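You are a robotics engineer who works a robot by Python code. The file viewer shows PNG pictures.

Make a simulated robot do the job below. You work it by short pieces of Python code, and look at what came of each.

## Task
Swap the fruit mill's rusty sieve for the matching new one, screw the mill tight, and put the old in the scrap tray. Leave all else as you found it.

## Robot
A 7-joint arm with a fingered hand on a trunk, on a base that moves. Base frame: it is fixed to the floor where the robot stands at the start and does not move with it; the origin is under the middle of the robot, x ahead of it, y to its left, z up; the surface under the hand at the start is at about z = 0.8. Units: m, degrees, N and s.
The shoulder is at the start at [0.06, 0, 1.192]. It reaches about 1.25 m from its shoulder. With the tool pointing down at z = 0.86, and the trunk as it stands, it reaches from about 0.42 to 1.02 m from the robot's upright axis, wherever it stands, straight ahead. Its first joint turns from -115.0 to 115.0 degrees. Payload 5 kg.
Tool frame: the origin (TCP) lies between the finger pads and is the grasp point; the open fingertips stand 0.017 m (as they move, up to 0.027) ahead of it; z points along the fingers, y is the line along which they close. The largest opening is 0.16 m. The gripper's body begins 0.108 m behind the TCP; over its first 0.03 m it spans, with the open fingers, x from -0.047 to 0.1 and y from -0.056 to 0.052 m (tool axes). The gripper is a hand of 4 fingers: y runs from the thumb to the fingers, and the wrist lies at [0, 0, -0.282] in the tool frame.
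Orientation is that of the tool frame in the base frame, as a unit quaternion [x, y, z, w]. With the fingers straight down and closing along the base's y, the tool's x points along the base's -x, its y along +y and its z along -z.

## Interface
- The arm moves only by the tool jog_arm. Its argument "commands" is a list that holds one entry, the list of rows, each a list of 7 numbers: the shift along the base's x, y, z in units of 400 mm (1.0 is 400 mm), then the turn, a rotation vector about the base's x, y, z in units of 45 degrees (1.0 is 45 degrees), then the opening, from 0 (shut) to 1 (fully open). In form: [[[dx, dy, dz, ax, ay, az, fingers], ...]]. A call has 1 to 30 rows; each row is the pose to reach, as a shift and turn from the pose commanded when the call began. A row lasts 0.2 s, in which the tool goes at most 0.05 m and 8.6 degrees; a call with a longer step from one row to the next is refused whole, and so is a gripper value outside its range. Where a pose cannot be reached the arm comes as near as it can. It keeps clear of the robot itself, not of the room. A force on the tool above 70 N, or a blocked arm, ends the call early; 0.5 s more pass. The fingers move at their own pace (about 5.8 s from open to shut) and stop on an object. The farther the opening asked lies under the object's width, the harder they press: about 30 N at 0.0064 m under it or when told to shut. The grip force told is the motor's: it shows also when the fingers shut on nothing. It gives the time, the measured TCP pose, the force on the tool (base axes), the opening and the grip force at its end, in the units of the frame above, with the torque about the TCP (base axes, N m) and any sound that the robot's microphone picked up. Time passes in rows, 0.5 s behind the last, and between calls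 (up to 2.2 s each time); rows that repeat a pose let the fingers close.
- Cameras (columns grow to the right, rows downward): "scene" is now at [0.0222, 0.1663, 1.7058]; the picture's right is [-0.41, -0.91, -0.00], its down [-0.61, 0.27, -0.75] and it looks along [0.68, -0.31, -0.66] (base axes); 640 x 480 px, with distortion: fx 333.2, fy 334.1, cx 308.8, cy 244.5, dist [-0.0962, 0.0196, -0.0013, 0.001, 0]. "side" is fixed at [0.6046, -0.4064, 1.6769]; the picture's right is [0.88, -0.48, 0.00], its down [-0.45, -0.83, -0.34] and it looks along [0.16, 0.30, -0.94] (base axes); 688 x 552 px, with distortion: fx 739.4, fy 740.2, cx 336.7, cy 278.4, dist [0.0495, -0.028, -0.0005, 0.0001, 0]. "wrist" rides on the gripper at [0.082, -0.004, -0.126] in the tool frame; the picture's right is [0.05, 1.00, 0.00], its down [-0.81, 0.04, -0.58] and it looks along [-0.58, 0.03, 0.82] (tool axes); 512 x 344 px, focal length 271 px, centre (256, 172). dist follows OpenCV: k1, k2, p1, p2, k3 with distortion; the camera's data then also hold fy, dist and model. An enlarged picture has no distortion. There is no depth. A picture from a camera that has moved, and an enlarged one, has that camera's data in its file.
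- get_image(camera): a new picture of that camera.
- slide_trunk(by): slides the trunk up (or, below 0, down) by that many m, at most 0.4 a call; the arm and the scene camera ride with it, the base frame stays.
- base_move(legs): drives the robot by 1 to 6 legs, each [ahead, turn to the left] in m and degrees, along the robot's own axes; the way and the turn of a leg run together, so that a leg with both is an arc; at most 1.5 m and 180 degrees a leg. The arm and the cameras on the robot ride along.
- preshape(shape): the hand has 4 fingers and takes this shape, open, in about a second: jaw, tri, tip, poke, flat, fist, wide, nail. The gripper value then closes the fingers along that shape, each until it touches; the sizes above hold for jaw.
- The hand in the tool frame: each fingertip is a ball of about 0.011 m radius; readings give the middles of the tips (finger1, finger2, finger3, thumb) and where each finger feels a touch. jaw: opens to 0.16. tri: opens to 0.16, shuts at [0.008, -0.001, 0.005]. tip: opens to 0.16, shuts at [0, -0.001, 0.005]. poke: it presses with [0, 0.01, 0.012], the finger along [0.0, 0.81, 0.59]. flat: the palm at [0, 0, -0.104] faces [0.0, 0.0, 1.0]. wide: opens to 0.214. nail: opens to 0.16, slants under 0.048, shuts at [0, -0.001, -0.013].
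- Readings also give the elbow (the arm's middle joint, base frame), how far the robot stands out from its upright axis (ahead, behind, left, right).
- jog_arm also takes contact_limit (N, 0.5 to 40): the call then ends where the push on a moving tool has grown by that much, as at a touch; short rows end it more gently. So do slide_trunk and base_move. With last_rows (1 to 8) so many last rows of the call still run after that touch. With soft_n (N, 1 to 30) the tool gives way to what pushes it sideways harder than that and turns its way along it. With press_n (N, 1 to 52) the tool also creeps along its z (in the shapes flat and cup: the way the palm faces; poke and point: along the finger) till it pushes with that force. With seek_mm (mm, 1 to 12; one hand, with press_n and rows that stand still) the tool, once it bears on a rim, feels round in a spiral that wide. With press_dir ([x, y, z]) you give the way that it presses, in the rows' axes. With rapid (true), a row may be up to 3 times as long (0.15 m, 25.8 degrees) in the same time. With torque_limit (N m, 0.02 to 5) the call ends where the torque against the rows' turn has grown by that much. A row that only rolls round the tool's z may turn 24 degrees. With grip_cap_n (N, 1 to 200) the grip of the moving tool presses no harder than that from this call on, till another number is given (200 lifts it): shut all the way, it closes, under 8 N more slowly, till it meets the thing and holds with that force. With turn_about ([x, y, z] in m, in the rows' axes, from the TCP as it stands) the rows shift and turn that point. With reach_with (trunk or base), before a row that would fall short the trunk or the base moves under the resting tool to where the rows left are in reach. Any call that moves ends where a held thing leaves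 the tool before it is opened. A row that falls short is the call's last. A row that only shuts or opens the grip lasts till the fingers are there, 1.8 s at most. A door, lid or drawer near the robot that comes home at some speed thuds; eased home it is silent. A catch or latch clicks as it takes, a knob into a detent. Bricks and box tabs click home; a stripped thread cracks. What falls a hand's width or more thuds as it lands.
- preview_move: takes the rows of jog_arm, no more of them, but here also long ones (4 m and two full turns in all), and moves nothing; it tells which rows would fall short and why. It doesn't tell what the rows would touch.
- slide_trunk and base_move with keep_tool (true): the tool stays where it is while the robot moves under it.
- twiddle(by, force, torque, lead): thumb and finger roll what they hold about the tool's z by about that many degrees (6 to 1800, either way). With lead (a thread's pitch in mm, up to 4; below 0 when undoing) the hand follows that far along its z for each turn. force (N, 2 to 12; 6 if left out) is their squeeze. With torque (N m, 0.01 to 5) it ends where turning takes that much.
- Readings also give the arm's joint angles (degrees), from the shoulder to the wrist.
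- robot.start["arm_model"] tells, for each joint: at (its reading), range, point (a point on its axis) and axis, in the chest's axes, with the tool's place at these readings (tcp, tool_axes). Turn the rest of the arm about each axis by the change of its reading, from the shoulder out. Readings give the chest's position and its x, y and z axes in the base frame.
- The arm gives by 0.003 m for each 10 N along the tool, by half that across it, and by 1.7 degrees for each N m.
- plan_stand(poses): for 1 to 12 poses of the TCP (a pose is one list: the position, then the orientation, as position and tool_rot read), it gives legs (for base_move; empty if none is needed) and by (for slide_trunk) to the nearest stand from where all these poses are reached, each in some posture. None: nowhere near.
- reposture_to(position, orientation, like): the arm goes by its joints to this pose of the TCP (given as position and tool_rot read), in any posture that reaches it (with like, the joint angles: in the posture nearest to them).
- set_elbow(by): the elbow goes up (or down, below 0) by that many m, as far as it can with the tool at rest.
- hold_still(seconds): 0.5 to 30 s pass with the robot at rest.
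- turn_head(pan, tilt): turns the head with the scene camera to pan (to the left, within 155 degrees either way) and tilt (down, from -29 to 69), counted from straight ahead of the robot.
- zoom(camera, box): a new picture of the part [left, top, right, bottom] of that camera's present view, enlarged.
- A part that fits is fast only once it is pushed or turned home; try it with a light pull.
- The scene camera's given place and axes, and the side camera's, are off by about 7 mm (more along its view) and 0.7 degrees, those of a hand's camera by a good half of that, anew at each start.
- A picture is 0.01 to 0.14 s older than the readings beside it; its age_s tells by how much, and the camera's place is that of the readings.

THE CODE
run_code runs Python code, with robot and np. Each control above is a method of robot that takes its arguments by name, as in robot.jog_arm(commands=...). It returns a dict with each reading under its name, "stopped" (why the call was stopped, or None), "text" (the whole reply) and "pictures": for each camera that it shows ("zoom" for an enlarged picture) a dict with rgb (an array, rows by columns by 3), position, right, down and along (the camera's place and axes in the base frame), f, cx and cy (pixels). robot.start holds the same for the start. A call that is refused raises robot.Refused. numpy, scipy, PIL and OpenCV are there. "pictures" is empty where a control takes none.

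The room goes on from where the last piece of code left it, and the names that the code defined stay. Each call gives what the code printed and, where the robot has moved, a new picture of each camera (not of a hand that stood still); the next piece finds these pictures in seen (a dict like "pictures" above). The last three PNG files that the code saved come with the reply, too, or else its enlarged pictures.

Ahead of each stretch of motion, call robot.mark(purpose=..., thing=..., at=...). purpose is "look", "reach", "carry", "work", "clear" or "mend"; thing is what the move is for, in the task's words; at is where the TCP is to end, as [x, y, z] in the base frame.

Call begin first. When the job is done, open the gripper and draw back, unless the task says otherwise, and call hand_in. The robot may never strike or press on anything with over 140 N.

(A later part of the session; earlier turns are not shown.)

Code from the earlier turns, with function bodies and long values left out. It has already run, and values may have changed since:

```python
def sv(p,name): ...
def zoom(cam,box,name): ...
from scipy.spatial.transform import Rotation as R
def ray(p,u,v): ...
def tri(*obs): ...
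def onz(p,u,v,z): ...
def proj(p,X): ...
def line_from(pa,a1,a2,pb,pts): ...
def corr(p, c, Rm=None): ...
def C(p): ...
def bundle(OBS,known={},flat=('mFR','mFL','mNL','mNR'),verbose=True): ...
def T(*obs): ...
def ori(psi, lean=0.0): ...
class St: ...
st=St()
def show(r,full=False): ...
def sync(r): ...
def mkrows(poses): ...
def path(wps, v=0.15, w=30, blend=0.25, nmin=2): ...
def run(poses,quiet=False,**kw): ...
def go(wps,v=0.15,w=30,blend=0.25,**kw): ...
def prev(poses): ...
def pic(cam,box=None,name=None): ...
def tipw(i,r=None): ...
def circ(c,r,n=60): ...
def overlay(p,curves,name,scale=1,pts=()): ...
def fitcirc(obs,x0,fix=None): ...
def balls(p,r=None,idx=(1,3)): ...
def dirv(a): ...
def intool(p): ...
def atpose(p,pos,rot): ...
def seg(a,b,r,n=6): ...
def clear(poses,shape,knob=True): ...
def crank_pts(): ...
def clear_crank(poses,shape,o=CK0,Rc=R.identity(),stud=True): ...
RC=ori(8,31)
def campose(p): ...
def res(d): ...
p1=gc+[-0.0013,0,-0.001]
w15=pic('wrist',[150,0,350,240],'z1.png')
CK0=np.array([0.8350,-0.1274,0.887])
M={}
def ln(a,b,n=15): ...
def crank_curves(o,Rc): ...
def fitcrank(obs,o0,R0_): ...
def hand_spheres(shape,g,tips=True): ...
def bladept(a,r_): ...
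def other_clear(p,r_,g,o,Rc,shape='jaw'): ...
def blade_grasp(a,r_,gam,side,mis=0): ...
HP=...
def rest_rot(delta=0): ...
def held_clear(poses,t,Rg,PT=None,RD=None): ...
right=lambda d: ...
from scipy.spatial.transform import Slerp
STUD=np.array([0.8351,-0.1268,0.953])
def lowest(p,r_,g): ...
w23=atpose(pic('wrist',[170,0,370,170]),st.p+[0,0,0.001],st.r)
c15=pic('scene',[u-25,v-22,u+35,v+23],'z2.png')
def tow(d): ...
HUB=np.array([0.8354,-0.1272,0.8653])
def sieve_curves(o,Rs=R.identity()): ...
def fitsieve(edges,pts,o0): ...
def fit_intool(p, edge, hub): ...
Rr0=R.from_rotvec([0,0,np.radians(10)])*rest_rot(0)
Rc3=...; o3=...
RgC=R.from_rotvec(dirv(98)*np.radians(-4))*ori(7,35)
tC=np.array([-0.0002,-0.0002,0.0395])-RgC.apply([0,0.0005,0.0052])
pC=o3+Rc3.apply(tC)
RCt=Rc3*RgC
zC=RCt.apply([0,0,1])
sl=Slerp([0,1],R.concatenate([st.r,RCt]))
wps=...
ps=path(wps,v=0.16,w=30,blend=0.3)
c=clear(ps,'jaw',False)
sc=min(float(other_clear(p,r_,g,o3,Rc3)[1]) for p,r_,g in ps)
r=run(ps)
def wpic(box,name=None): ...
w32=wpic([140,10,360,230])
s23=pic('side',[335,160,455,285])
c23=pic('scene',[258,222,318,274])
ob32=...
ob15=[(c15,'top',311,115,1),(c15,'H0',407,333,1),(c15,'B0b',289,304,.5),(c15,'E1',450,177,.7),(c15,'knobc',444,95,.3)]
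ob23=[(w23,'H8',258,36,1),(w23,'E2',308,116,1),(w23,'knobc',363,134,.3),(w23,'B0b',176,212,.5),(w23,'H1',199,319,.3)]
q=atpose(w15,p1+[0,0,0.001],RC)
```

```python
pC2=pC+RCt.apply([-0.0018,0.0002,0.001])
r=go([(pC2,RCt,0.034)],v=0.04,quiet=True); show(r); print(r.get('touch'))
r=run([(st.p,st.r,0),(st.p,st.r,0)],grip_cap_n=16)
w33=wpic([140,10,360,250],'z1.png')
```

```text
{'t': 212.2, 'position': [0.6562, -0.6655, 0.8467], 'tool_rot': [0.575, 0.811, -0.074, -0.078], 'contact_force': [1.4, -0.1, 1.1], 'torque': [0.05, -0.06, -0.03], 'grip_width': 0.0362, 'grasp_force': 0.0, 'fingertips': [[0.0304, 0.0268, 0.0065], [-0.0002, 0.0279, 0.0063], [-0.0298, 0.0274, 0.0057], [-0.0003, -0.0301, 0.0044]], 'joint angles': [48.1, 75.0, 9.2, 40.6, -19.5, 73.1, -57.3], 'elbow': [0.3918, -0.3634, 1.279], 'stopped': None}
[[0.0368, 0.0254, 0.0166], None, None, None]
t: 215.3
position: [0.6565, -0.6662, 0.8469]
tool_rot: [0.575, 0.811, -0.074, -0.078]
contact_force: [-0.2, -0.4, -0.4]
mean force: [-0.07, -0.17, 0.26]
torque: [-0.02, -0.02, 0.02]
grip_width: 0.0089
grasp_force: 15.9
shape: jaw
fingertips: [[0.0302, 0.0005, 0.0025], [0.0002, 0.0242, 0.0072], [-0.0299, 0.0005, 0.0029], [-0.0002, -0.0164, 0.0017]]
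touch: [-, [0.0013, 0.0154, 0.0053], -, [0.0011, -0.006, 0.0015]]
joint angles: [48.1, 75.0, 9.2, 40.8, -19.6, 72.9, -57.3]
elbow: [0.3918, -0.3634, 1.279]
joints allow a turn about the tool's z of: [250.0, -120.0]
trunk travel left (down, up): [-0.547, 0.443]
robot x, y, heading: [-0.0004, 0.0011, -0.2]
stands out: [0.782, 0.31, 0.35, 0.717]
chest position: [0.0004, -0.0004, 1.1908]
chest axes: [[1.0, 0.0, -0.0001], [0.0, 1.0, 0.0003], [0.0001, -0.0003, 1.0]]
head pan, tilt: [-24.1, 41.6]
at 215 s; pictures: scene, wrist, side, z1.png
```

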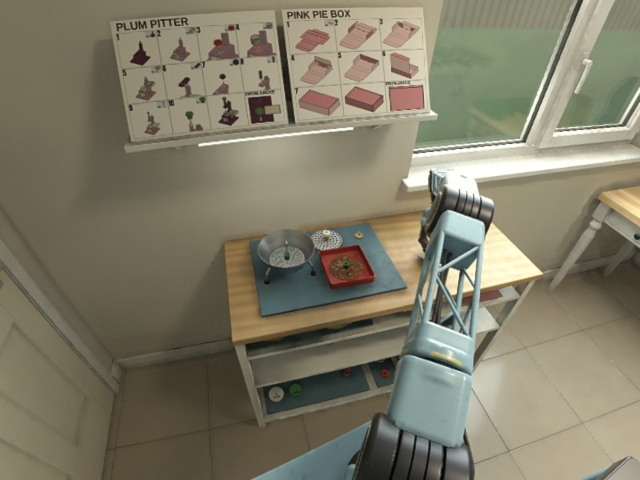

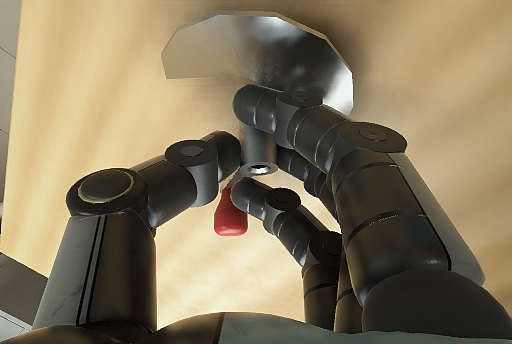

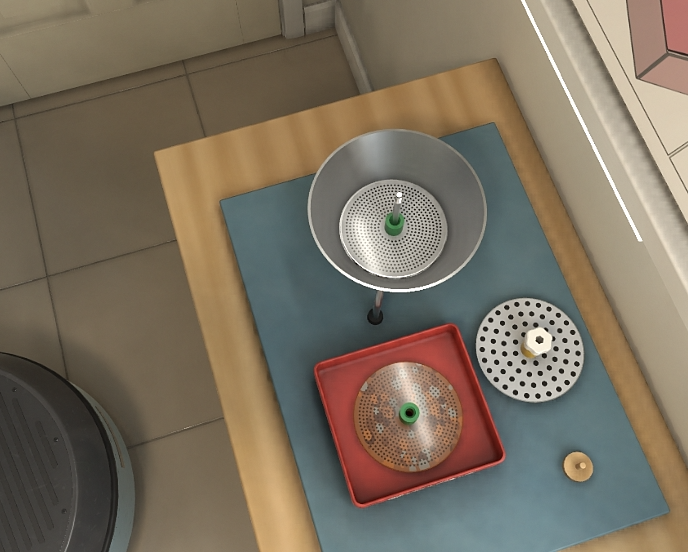

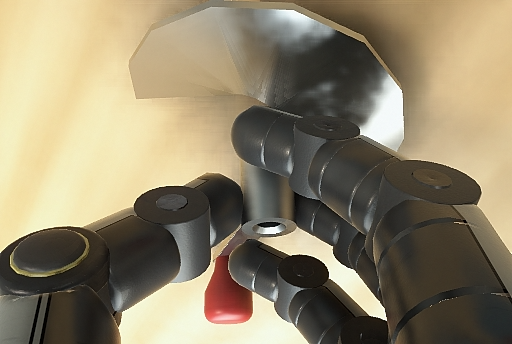

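```python
robot.mark(purpose='carry',thing="the mill's crank",at=[0.832,-0.124,0.932])
sl=Slerp([0,1],R.concatenate([RCt,RgC]))
r=go([(st.p+[0,0,0.012],RCt,0),(st.p+[0,0.003,0.035],sl(0.15),0)],v=0.04,w=15)
w34=wpic([140,10,360,250],'z1.png')
```

```text
t: 217.1
position: [0.6569, -0.6624, 0.881]
tool_rot: [0.589, 0.802, -0.092, -0.026]
contact_force: [-1.1, 0.6, -1.3]
torque: [0.0, -0.03, -0.01]
grip_width: 0.0068
grasp_force: 15.9
shape: jaw
fingertips: [[0.0307, -0.0012, 0.003], [0.0002, 0.0242, 0.0072], [-0.0299, -0.0003, 0.0033], [0.0004, -0.0151, 0.0032]]
touch: [-, [0.0007, 0.0158, 0.0053], -, [0.0005, -0.0053, 0.0032]]
joint angles: [48.7, 66.9, 9.5, 53.3, -22.0, 63.2, -51.6]
elbow: [0.3805, -0.3539, 1.347]
joints allow a turn about the tool's z of: [250.0, -130.0]
trunk travel left (down, up): [-0.547, 0.443]
robot x, y, heading: [-0.0004, 0.0011, -0.2]
stands out: [0.766, 0.31, 0.35, 0.706]
chest position: [0.0005, -0.0005, 1.1908]
chest axes: [[1.0, 0.0, -0.0002], [0.0, 1.0, 0.0003], [0.0002, -0.0003, 1.0]]
head pan, tilt: [-24.1, 41.6]
at 217 s; pictures: scene, wrist, side, z1.png
```

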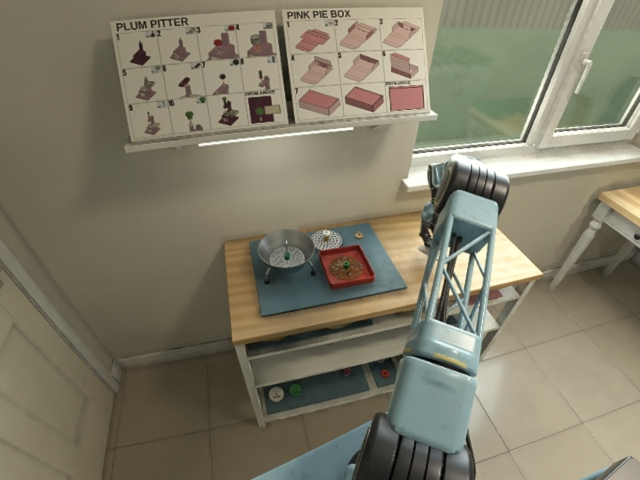

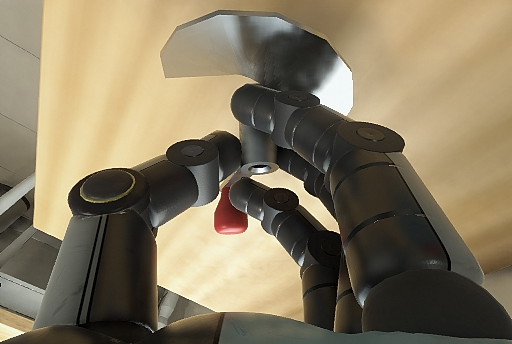

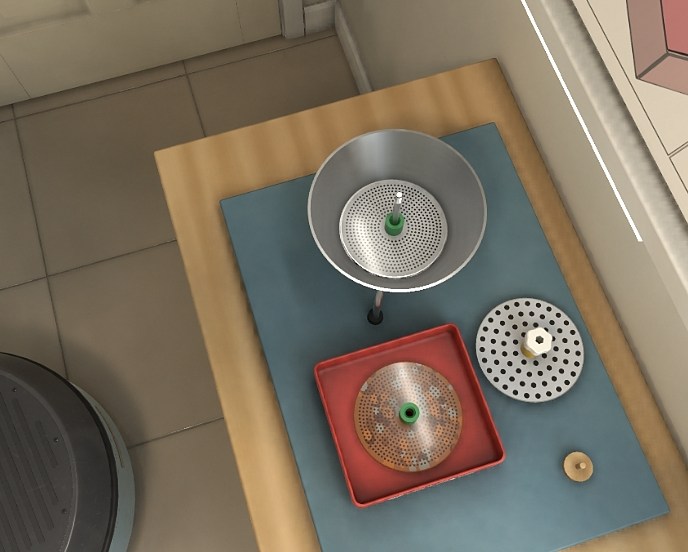

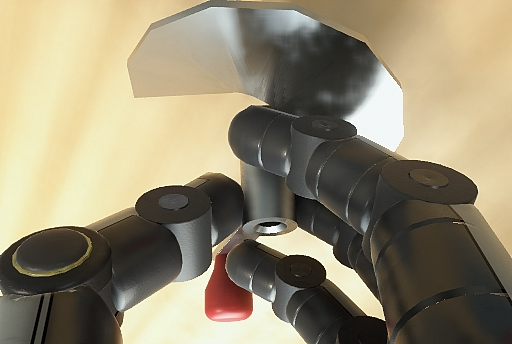

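```python
ob34=[('top',269,227.5,1),('H0',134,97,1),('H1',127,63,1),('H2',150,29,1),('H3',211,6.5,1),('H4',293,10,1),('H5',366,41,1),('H6',403,95,1),('H7',404,146,.5),('knobc',228,302,.3)]
Rc_=st.r*RgC.inv(); o4,Rc4=fitcrank([(w34,*x) for x in ob34],st.p-Rc_.apply(tC),Rc_)
pp,rr_=campose(w34); Rg4=Rc4.inv()*rr_; t4=Rc4.inv().apply(pp-o4); print(t4,tC,np.degrees((Rg4*RgC.inv()).as_rotvec()))
oq=np.array([0.785,-0.135,0.975]); sl=Slerp([0,1],R.concatenate([st.r,Rg4]))
wps=[([0.665,-0.55,0.96],sl(0.4),0),([0.715,-0.22,1.02],Rg4,0),(oq+t4,Rg4,0)]
ps=path(wps,v=0.14,w=20,blend=0.35); c=clear(ps,'jaw',False); hc=held_clear(ps,t4,Rg4); print(len(ps),c,hc[-12:])
assert c['shelf'][0]>0.02 and min(h[1] for h in hc)>0.015 and min(h[0] for h in hc)>0.01
r=run(ps)
w35=wpic([140,0,360,250],'z1.png'); s24=pic('side',[285,150,445,300],'z2.png'); c24=pic('scene',[255,212,325,270],'z3.png')
```

```text
o [ 0.6444 -0.6442  0.8447] tilt 34.0 toward -49.0 rotvec [27.8 19.7 10.3] res [-1.4  3.7  0.7 -0.8  0.2  0.5  0.8 -0.4  0.3 -1.   0.7 -0.1 -0.7  2.6
 -0.8 -3.1 -0.  -3.4  0.2  0.4]
[-0.00334799  0.00122744  0.04267085] [-0.00135292  0.00265823  0.04371797] [ 0.22248285 -0.24836757 -2.30655391]
24 {'shelf': (0.079, 23), 'wall': (0.215, 0), 'bowl': (0.067, 18), 'tray': (0.107, 9), 'mat': (0.052, 0)} [(0.218, 0.128, 0.931), (0.194, 0.107, 0.935), (0.17, 0.087, 0.94), (0.148, 0.072, 0.944), (0.126, 0.062, 0.949), (0.105, 0.058, 0.953), (0.085, 0.056, 0.955), (0.064, 0.046, 0.956), (0.044, 0.036, 0.956), (0.034, 0.035, 0.955), (0.034, 0.035, 0.955), (0.034, 0.035, 0.955)]
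t: 222.4
position: [0.7803, -0.1333, 1.0164]
tool_rot: [0.654, 0.694, -0.174, 0.245]
contact_force: [0.6, 0.1, -1.5]
torque: [0.01, -0.01, 0.02]
grip_width: 0.0063
grasp_force: 16.0
shape: jaw
fingertips: [[0.03, -0.0026, 0.0028], [-0.0001, 0.0224, 0.0061], [-0.0299, -0.0014, 0.003], [0.0002, -0.0157, 0.003]]
touch: [-, [0.001, 0.0153, 0.005], -, [0.0008, -0.0051, 0.003]]
joint angles: [-13.0, 39.2, -15.0, 98.8, -38.2, 43.2, 26.7]
elbow: [0.4033, 0.0673, 1.5514]
joints allow a turn about the tool's z of: [220.0, -210.0]
trunk travel left (down, up): [-0.547, 0.443]
robot x, y, heading: [-0.0004, 0.0011, -0.2]
stands out: [0.848, 0.31, 0.35, 0.35]
chest position: [0.0005, -0.0, 1.1906]
chest axes: [[1.0, 0.0, -0.0002], [0.0, 1.0, -0.0001], [0.0002, 0.0001, 1.0]]
head pan, tilt: [-24.1, 41.6]
at 222 s; pictures: scene, wrist, side, z1.png, z2.png, z3.png
```

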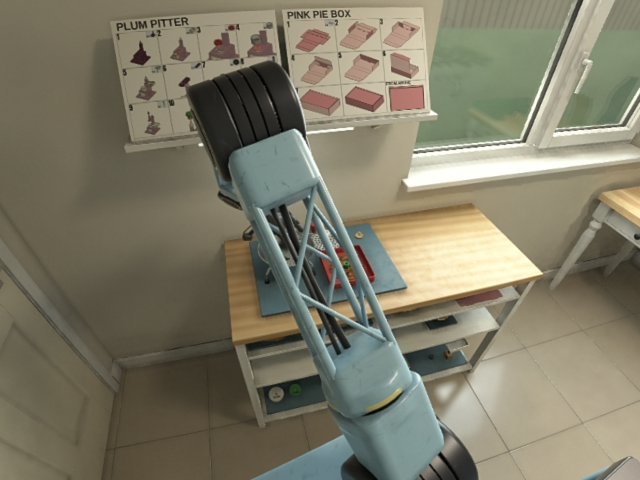

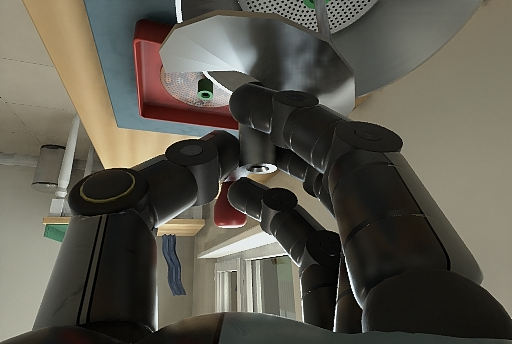

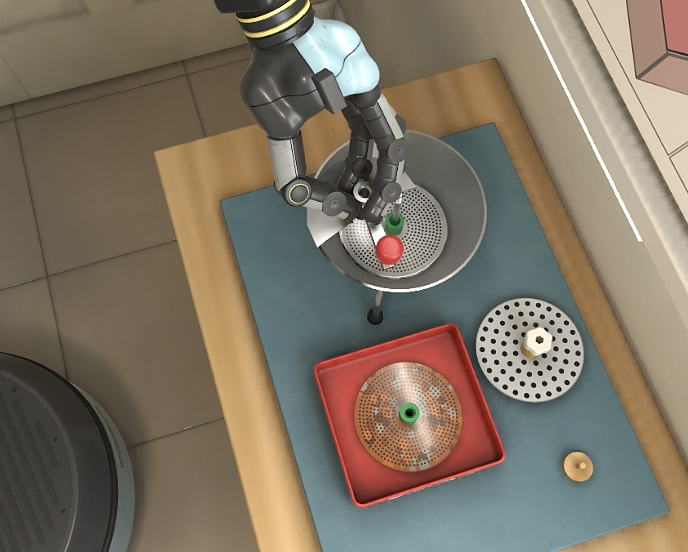

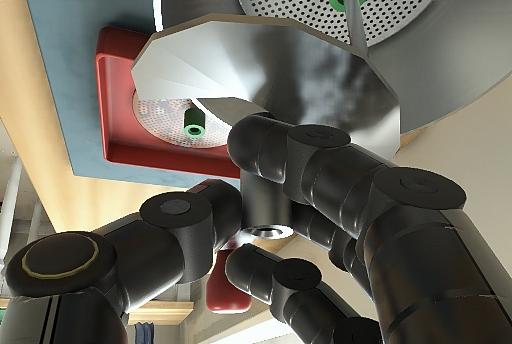

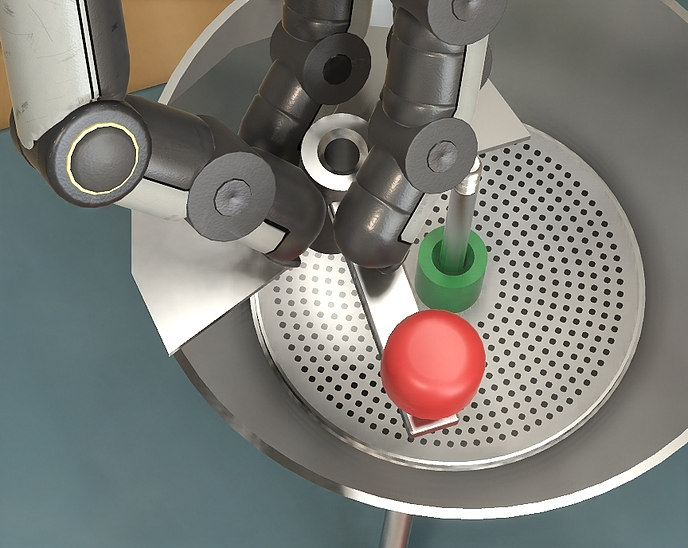

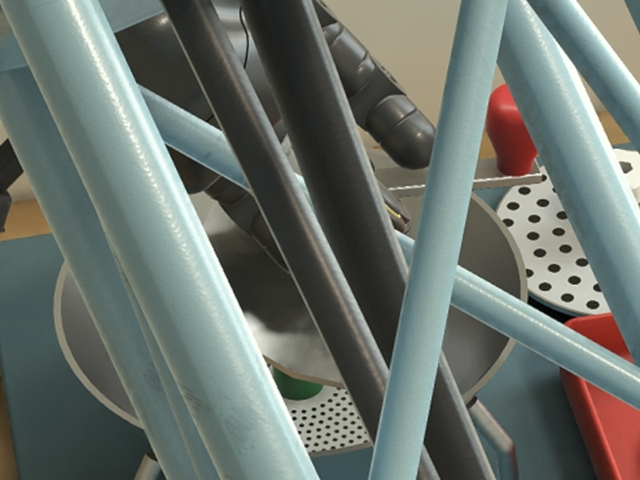

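```python
obw=[(w35,'top',268,231,1),(w35,'H0',140,100,.7),(w35,'H1',131,69,.7),(w35,'H2',151,38,.7),(w35,'H3',211,20,.7),(w35,'H4',292,26,.7),(w35,'H5',364,58,.7),(w35,'H6',400,109,.7),(w35,'knobc',228,296,.3)]
obs_=[(s24,'top',341,151,1.5),(s24,'H0',170,353,1.5),(s24,'H1',132,273,1.5),(s24,'H8',530,135,1.5),(s24,'E1',414,433,1.5),(s24,'E2',457,419,1.5),(s24,'knobc',433,362,.5),(s24,'H3',164,104,.7),(s24,'H4',234,48,.7)]
obc=[(c24,'E1',546,176,1.5)]
for ob in (obw,obs_+obc,obw+obs_+obc): o5,Rc5=fitcrank(ob,oq,R.identity())
print(proj(C(w35),[*STUD[:2],0.92]),proj(C(w35),[*STUD[:2],0.90]),st.p,campose(w35)[0])
overlay(w35,crank_curves(o5,Rc5)+[ln([*STUD[:2],0.88],STUD,30)],'z1.png',2); overlay(s24,crank_curves(o5,Rc5),'z2.png',2); overlay(c24,crank_curves(o5,Rc5),'z3.png',2)
```

```text
o [ 0.7846 -0.1323  0.9731] tilt 4.9 toward -97.0 rotvec [ 4.9 -0.6  0.8] res [-1.8  3.  -0.2 -1.7  0.3  0.2  1.6  0.8  0.5  0.1  0.6  0.1 -0.5  0.4
 -0.6 -4.   0.7 -0.8]
o [ 0.7851 -0.1307  0.9743] tilt 4.2 toward -103.0 rotvec [ 4.1 -0.9  0.6] res [ 0.   2.8 -2.  -0.3  0.  -0.4 -0.6 -1.7 -2.4  0.7  1.5  2.   0.1  1.1
  3.4  1.6  0.8  0.5 -6.  -3.7]
o [ 0.7848 -0.1309  0.9747] tilt 4.3 toward -102.0 rotvec [ 4.2 -0.9  0.7] res [-1.   5.2 -0.2 -1.3  0.3  0.   1.8 -0.   1.3 -1.2  2.2 -1.   1.7 -0.
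  1.6 -3.6  0.7  0.3 -0.3  3.1 -2.7  0.3 -0.8  0.2 -1.2 -1.8 -2.   1.3
  1.9  2.4  0.2  1.3  2.9  1.8  0.2  0.5 -5.2 -4.7]
[359.60817719  37.13705238] [354.67464501   8.26141262] [ 0.78165201 -0.13377256  1.01767085] [ 0.78089848 -0.13348955  1.0169606 ]
at 222 s; pictures: z1.png, z2.png, z3.png
```

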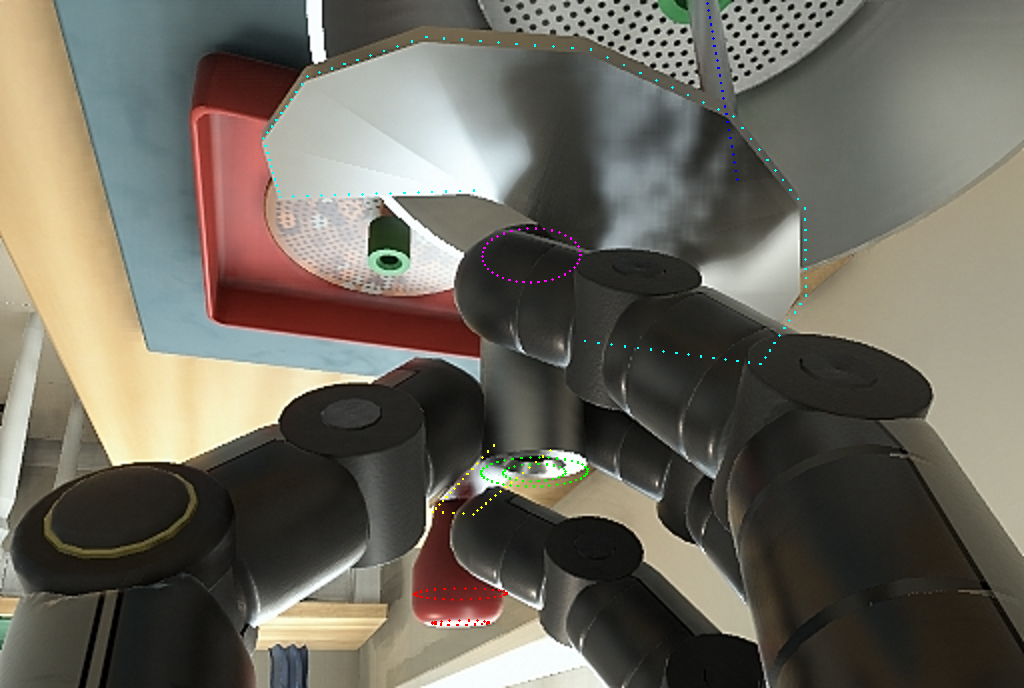

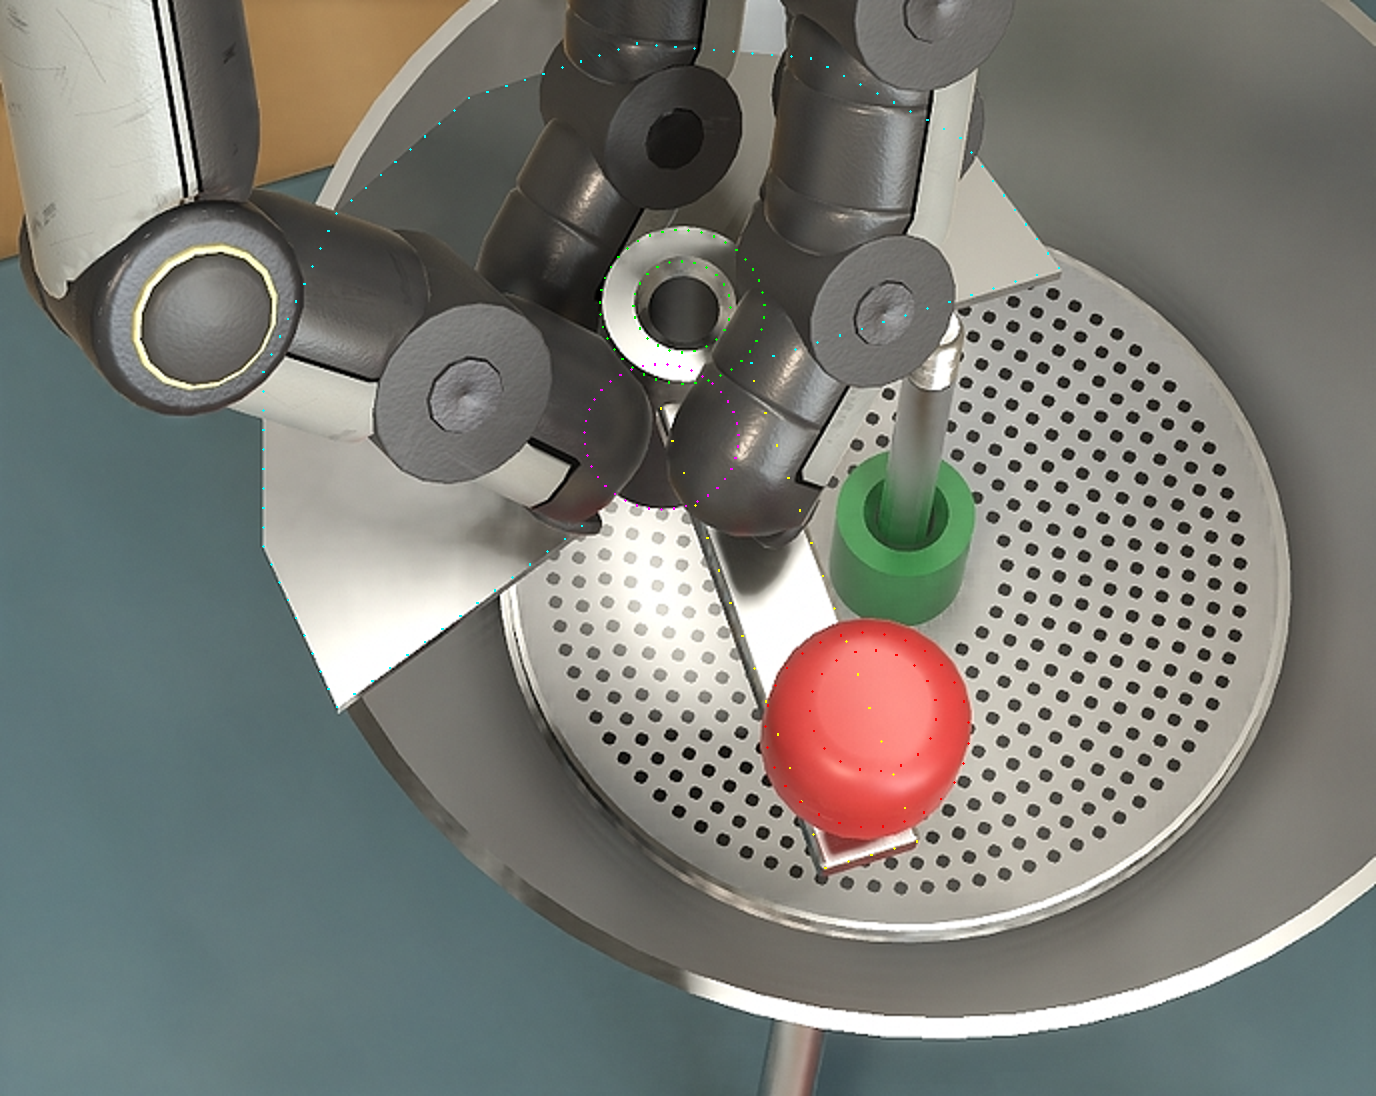

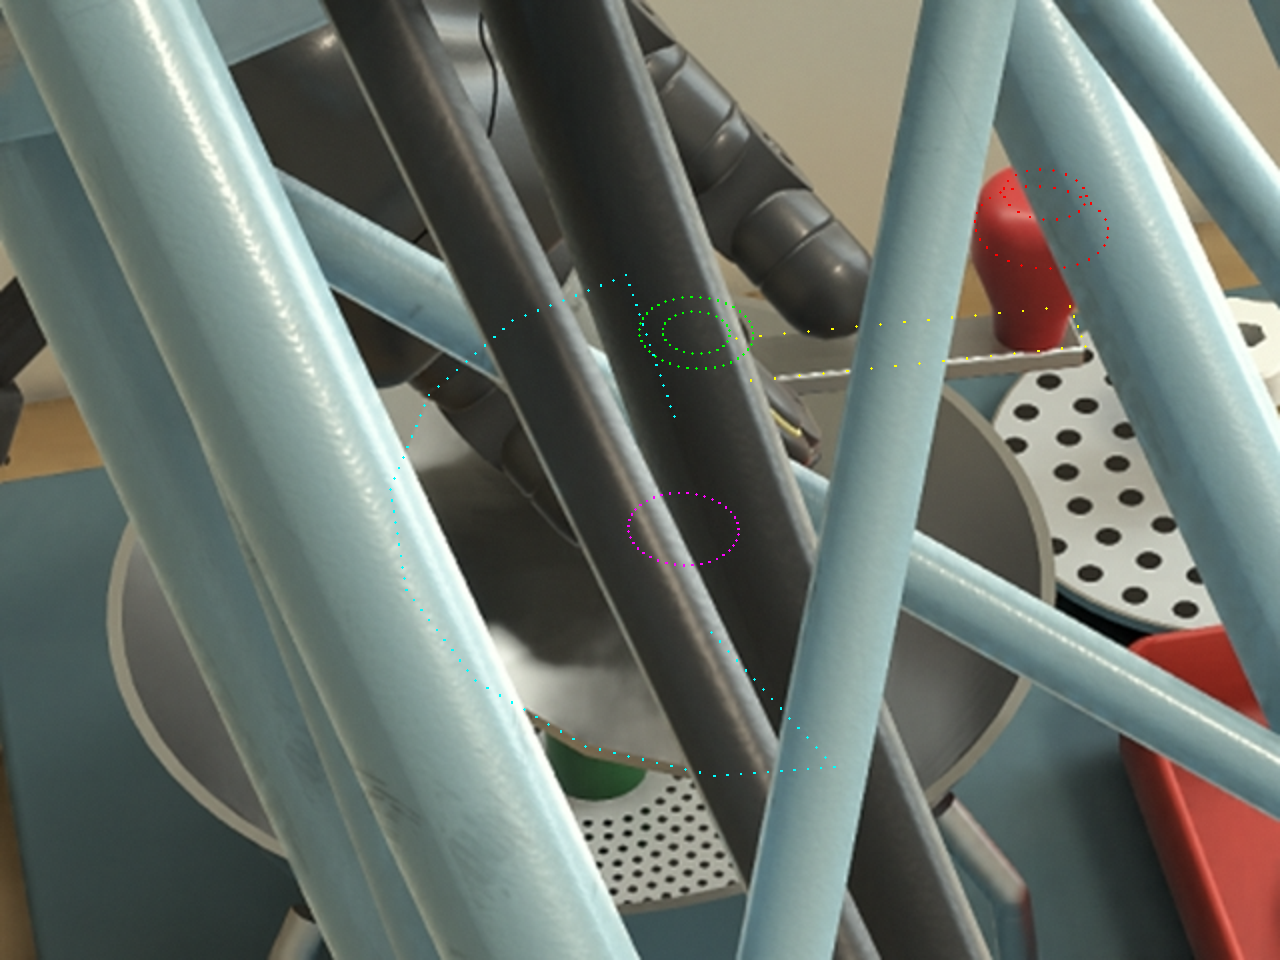

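```python
Rc5b=R.from_rotvec(np.radians([0.9,-0.2,0]))*Rc5
Rg5=Rc5b.inv()*st.r; t5=Rc5.inv().apply(st.p-o5)
oa=np.array([0.8351,-0.1268,0.958])
ps=path([(oa+t5+[-0.005,0,0.011],Rg5,0),(oa+t5,Rg5,0)],v=0.06); c=clear(ps+[(oa+t5-[0,0,0.072],Rg5,0.04)],'jaw',False); hc=held_clear(ps,t5,Rg5); print(c,hc)
assert c['shelf'][0]>0.02
r=run(ps)
w36=wpic([140,0,360,250],'z1.png'); s25=pic('side',[325,135,475,285],'z2.png'); c25=pic('scene',[255,212,325,270],'z3.png')
```

```text
{'shelf': (0.051, 5), 'wall': (0.175, 8), 'bowl': (0.027, 8), 'tray': (0.126, 8), 'mat': (0.085, 8)} [(0.036, 0.033, 0.953), (0.035, 0.032, 0.952), (0.03, 0.033, 0.951), (0.022, 0.036, 0.95), (0.015, 0.042, 0.949), (0.009, 0.045, 0.945), (0.003, 0.044, 0.94), (0.001, 0.044, 0.938)]
t: 224.2
position: [0.8323, -0.1276, 1.0003]
tool_rot: [0.645, 0.684, -0.213, 0.268]
contact_force: [0.5, 0.0, -1.0]
torque: [0.01, 0.0, 0.0]
grip_width: 0.0063
grasp_force: 16.7
shape: jaw
fingertips: [[0.03, -0.0026, 0.0028], [-0.0001, 0.0224, 0.0061], [-0.0299, -0.0014, 0.003], [0.0002, -0.0157, 0.003]]
touch: [-, [0.0015, 0.0147, 0.0049], -, [0.0017, -0.0067, 0.0026]]
joint angles: [-14.8, 47.0, -16.1, 88.6, -38.6, 49.3, 27.3]
elbow: [0.4441, 0.0901, 1.5011]
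joints allow a turn about the tool's z of: [210.0, -210.0]
trunk travel left (down, up): [-0.547, 0.443]
robot x, y, heading: [-0.0004, 0.0011, -0.2]
stands out: [0.9, 0.31, 0.35, 0.35]
chest position: [0.0006, 0.0001, 1.1906]
chest axes: [[1.0, 0.0, -0.0002], [0.0, 1.0, -0.0002], [0.0002, 0.0002, 1.0]]
head pan, tilt: [-24.1, 41.6]
at 224 s; pictures: scene, wrist, side, z1.png, z2.png, z3.png
```

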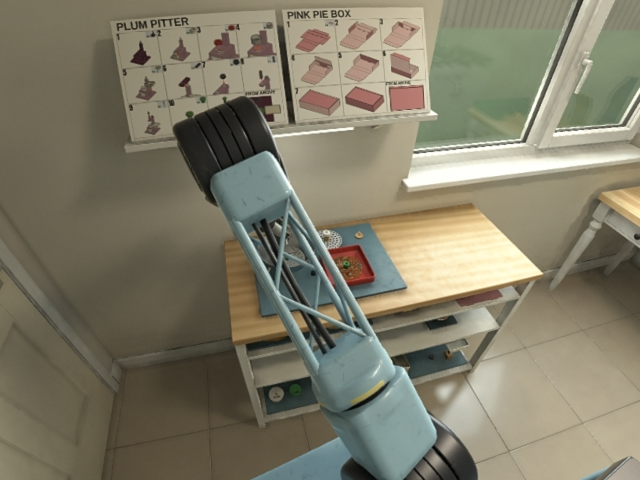

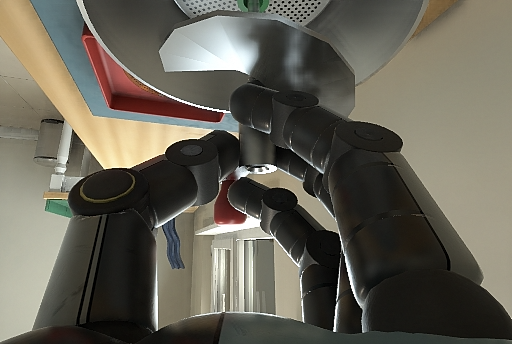

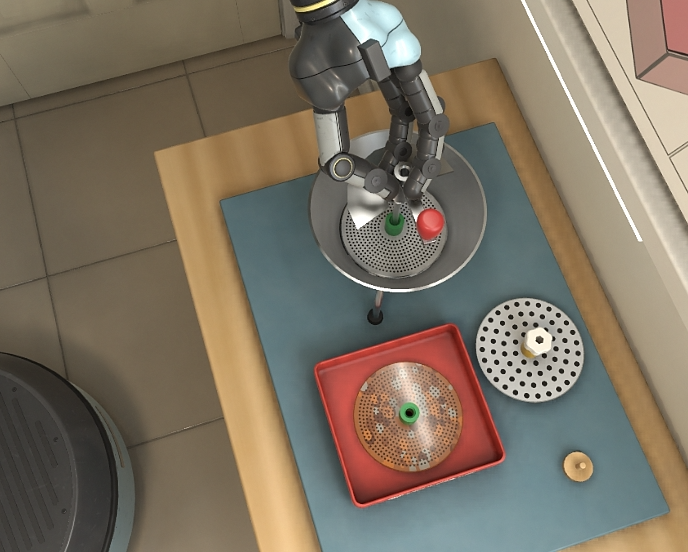

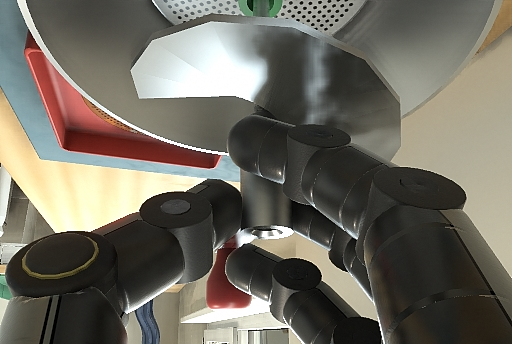

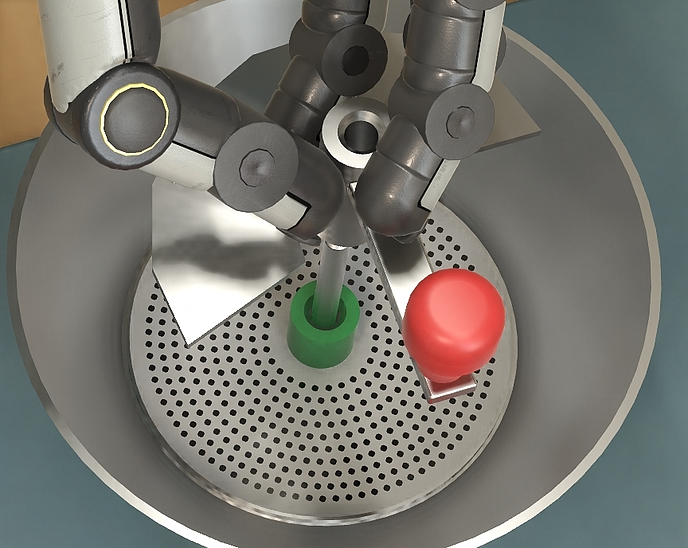

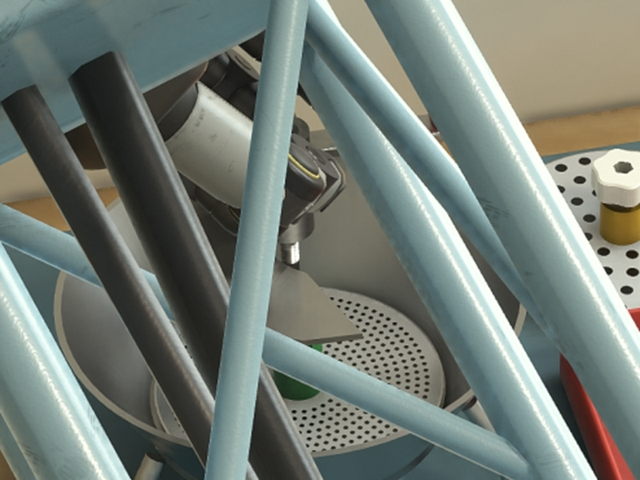

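```python
obw=[(w36,'top',267.5,232,1),(w36,'H0',139,99,.7),(w36,'H1',131,69,.7),(w36,'H2',152,39,.7),(w36,'H3',211,20.5,.7),(w36,'H4',292,28,.7),(w36,'H5',364,60,.7),(w36,'H6',400,110,.7),(w36,'knobc',228,293,.3)]
obs_=[(s25,'top',360,132,1.5),(s25,'H0',189,344,1.5),(s25,'H1',153,269,1.5),(s25,'H8',541,130,1.5),(s25,'E1',432,399,1.5),(s25,'E2',475,385,1.5),(s25,'knobc',453,316,.5),(c25,'H0',362,335,1.5)]
for ob in (obs_,obw+obs_): o6,Rc6=fitcrank(ob,oa,R.identity())
c26=pic('scene',[272,228,304,252]); overlay(c26,crank_curves(o6,Rc6)+[circ(STUD,0.003,16)],'z1.png',2)
```

```text
o [ 0.8361 -0.128   0.9568] tilt 0.9 toward 87.0 rotvec [-0.9  0.  -0.4] res [ 1.   1.7 -0.8  1.5  0.6 -0.7 -0.4 -0.7 -1.4 -2.5  0.7  0.5  0.   2.4
 -0.6 -0.7]
o [ 0.8355 -0.1283  0.958 ] tilt 0.7 toward 85.0 rotvec [-0.7  0.1 -0.2] res [-0.4  4.9  0.5 -0.7  0.4  0.   1.5 -0.4  2.  -0.9  3.  -1.5  2.3 -0.3
  1.9 -3.3  0.6  1.1  0.2  1.9 -2.1  2.2 -1.1 -0.2 -1.4 -1.4 -1.1 -1.5
  1.   1.4  0.2  2.7  1.6 -3.2]
at 224 s; pictures: z1.png
```

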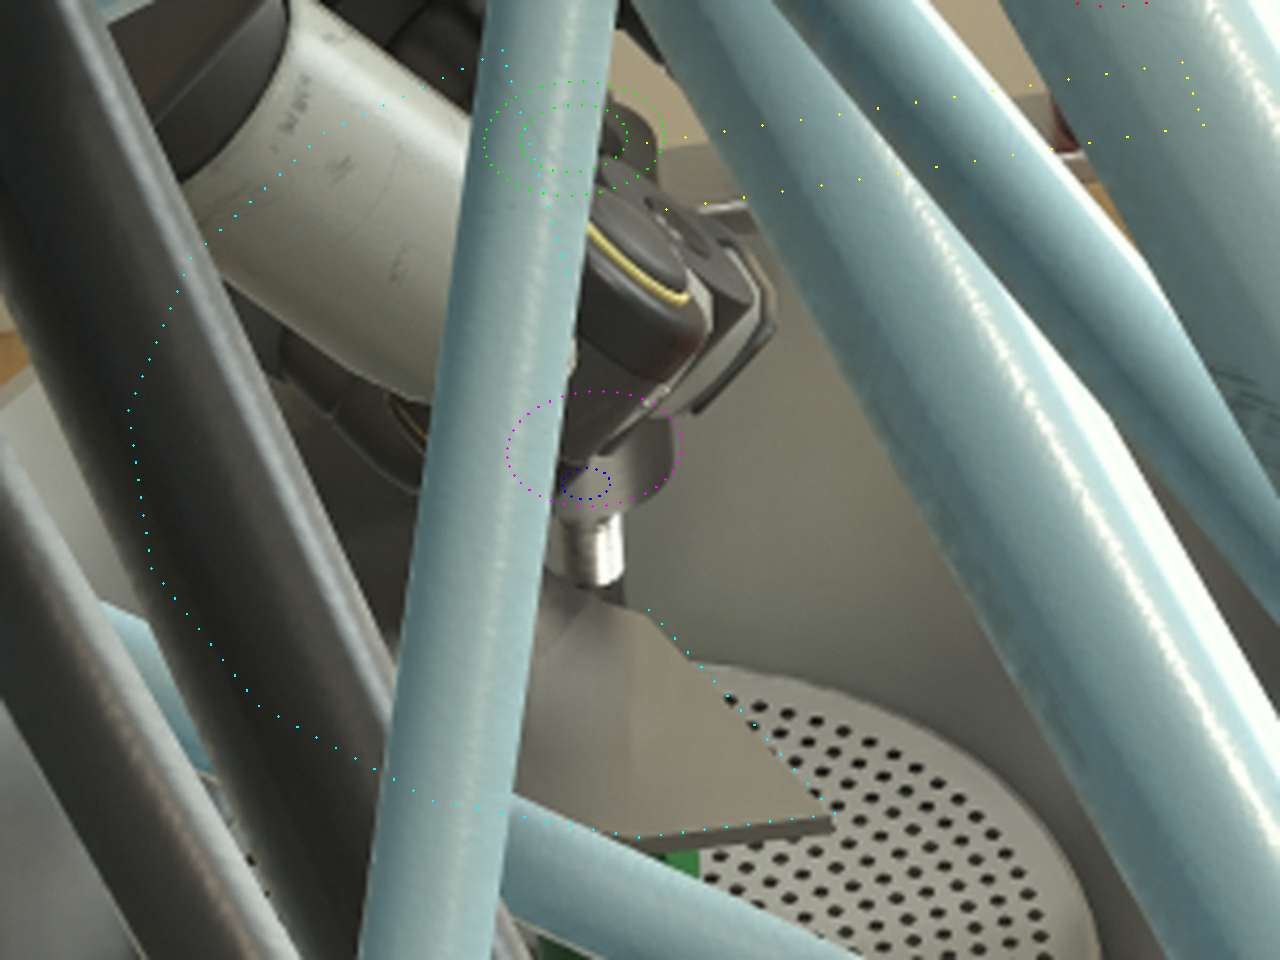

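```python
p4=st.p+[-0.0005,0.0007,0]
r=go([(p4-[0,0,0.003],Rg5,0),(p4-[0,0,0.073],Rg5,0)],v=0.022,contact_limit=6)
s26=pic('side',[345,150,460,275]); overlay(s26,crank_curves(CK0,R.identity())+[circ(STUD,0.003,16)],'z2.png',2); w37=wpic([140,0,360,250],'z1.png')
```

```text
t: 228.9
position: [0.8314, -0.1274, 0.9309]
tool_rot: [0.645, 0.683, -0.213, 0.268]
contact_force: [-0.6, -0.5, 1.6]
torque: [-0.01, 0.02, -0.02]
grip_width: 0.0063
grasp_force: 16.7
shape: jaw
fingertips: [[0.03, -0.0026, 0.0028], [-0.0001, 0.0224, 0.0061], [-0.0299, -0.0014, 0.003], [0.0002, -0.0157, 0.003]]
touch: [-, [0.0001, 0.0155, 0.005], -, [0.0004, -0.0065, 0.003]]
joint angles: [-14.8, 52.4, -16.0, 88.4, -40.2, 45.4, 31.9]
elbow: [0.468, 0.0947, 1.4616]
joints allow a turn about the tool's z of: [210.0, -220.0]
trunk travel left (down, up): [-0.546, 0.444]
robot x, y, heading: [-0.0004, 0.0011, -0.2]
stands out: [0.9, 0.31, 0.35, 0.35]
chest position: [-0.0002, -0.0003, 1.1915]
chest axes: [[1.0, 0.0, 0.0], [0.0, 1.0, -0.0001], [0.0, 0.0001, 1.0]]
head pan, tilt: [-24.1, 41.6]
stopped in row 20: the force on the tool changed by as much as was asked; the commanded pose now lies on the row's line, as far along as the tool got
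at 229 s; pictures: scene, wrist, side, z2.png, z1.png
```

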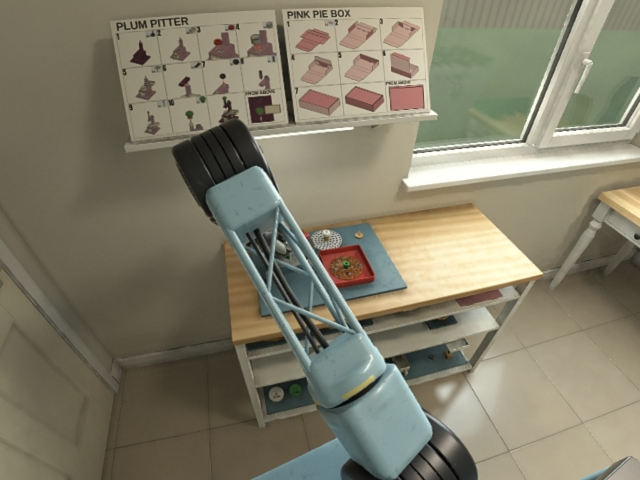

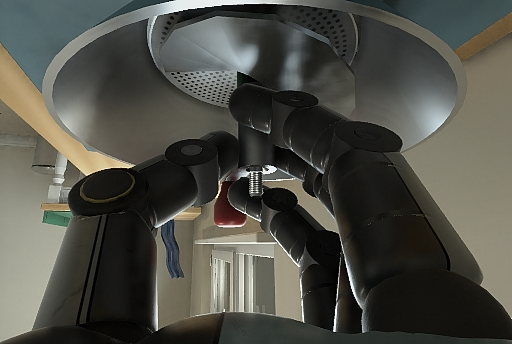

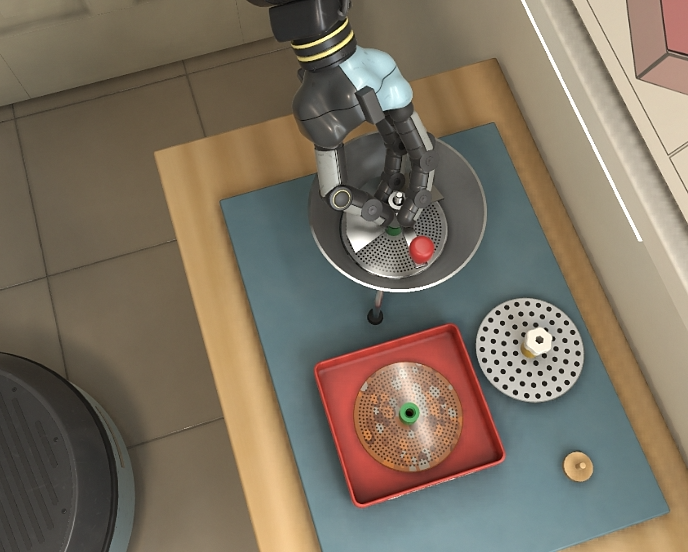

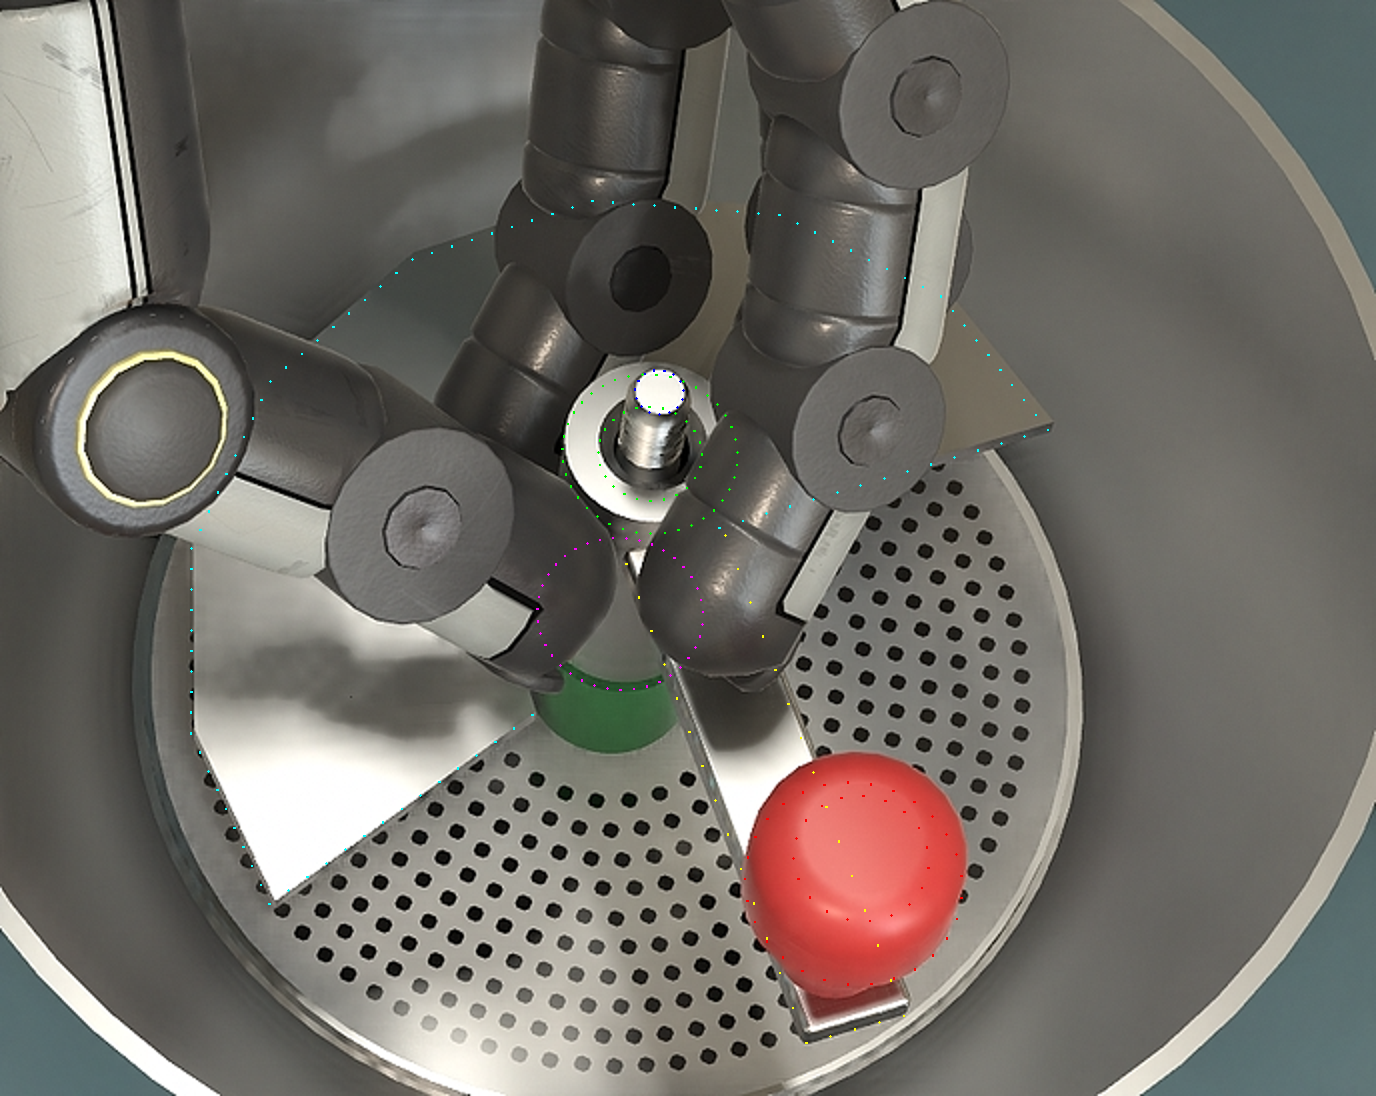

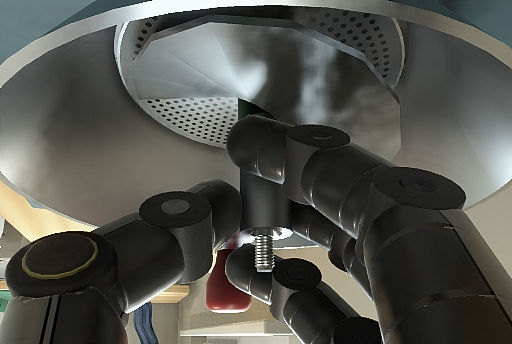

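```python
s27=pic('side',[505,312,571,370],'z1.png'); c27=pic('scene',[305,218,350,256],'z2.png')
z5_=st.r.apply([0,0,1]); sl=Slerp([0,1],R.concatenate([st.r,ori(50)]))
robot.mark(purpose='clear',thing="the mill's crank",at=[0.76,-0.345,0.985])
r=run([(st.p,st.r,0.032)],quiet=True); show(r); print(r.get('touch'))
assert r['grip_width']>0.028 and r['fingertips'][2][1]>0.02
wps=[(st.p-z5_*0.03+[0.001,0,0.003],st.r,0.042),(st.p-z5_*0.065+[-0.004,0,0.012],st.r,0.05),([0.745,-0.18,1.02],sl(0.6),0.07),([0.76,-0.345,0.985],ori(50),0.09)]
ps=path(wps,v=0.13); c=clear(ps,'jaw'); cc=clear_crank(ps,'jaw'); print(c,cc); assert min(c[k][0] for k in('shelf','wall','bowl','knob'))>0.012 and min(cc[2:])>0.004
r=run(ps,quiet=True); show(r)
c28=pic('scene',[268,228,318,270],'z3.png')
```

```text
{'t': 230.6, 'position': [0.8314, -0.1272, 0.9308], 'tool_rot': [0.645, 0.684, -0.213, 0.268], 'contact_force': [-1.1, 0.5, 0.1], 'torque': [-0.01, -0.04, 0.0], 'grip_width': 0.0338, 'grasp_force': 0.1, 'fingertips': [[0.0302, 0.0282, 0.0057], [0.0003, 0.0311, 0.0057], [-0.0306, 0.026, 0.0057], [0.0, -0.0294, 0.0046]], 'joint angles': [-14.8, 52.4, -16.0, 88.4, -40.2, 45.4, 31.8], 'elbow': [0.468, 0.0947, 1.4616], 'stopped': None}
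[[0.0373, 0.0252, 0.0177], None, None, None]
{'shelf': (0.024, 17), 'wall': (0.179, 0), 'bowl': (0.031, 0), 'knob': (0.032, 12), 'tray': (0.124, 17), 'mat': (0.091, 0)} [0.002, 0.008, 0.023, 0.038, 0.038, 0.034, 0.034, 0.04, 0.047, 0.045, 0.042, 0.036, 0.036, 0.042, 0.051, 0.065, 0.076, 0.079]
{'t': 234.7, 'position': [0.7599, -0.3452, 0.9848], 'tool_rot': [0.34, 0.941, 0.001, -0.004], 'contact_force': [-0.3, 0.5, -0.5], 'torque': [0.01, -0.01, -0.02], 'grip_width': 0.0884, 'grasp_force': 0.1, 'fingertips': [[0.0304, 0.0546, 0.0059], [-0.0005, 0.0548, 0.0061], [-0.0302, 0.0546, 0.0063], [0.0007, -0.0563, 0.0038]], 'joint angles': [37.9, 47.0, 18.7, 81.3, -16.7, 54.8, -65.4], 'elbow': [0.3789, -0.2298, 1.5013], 'stopped': None}
at 235 s; pictures: scene, wrist, side, z1.png, z2.png, z3.png
```

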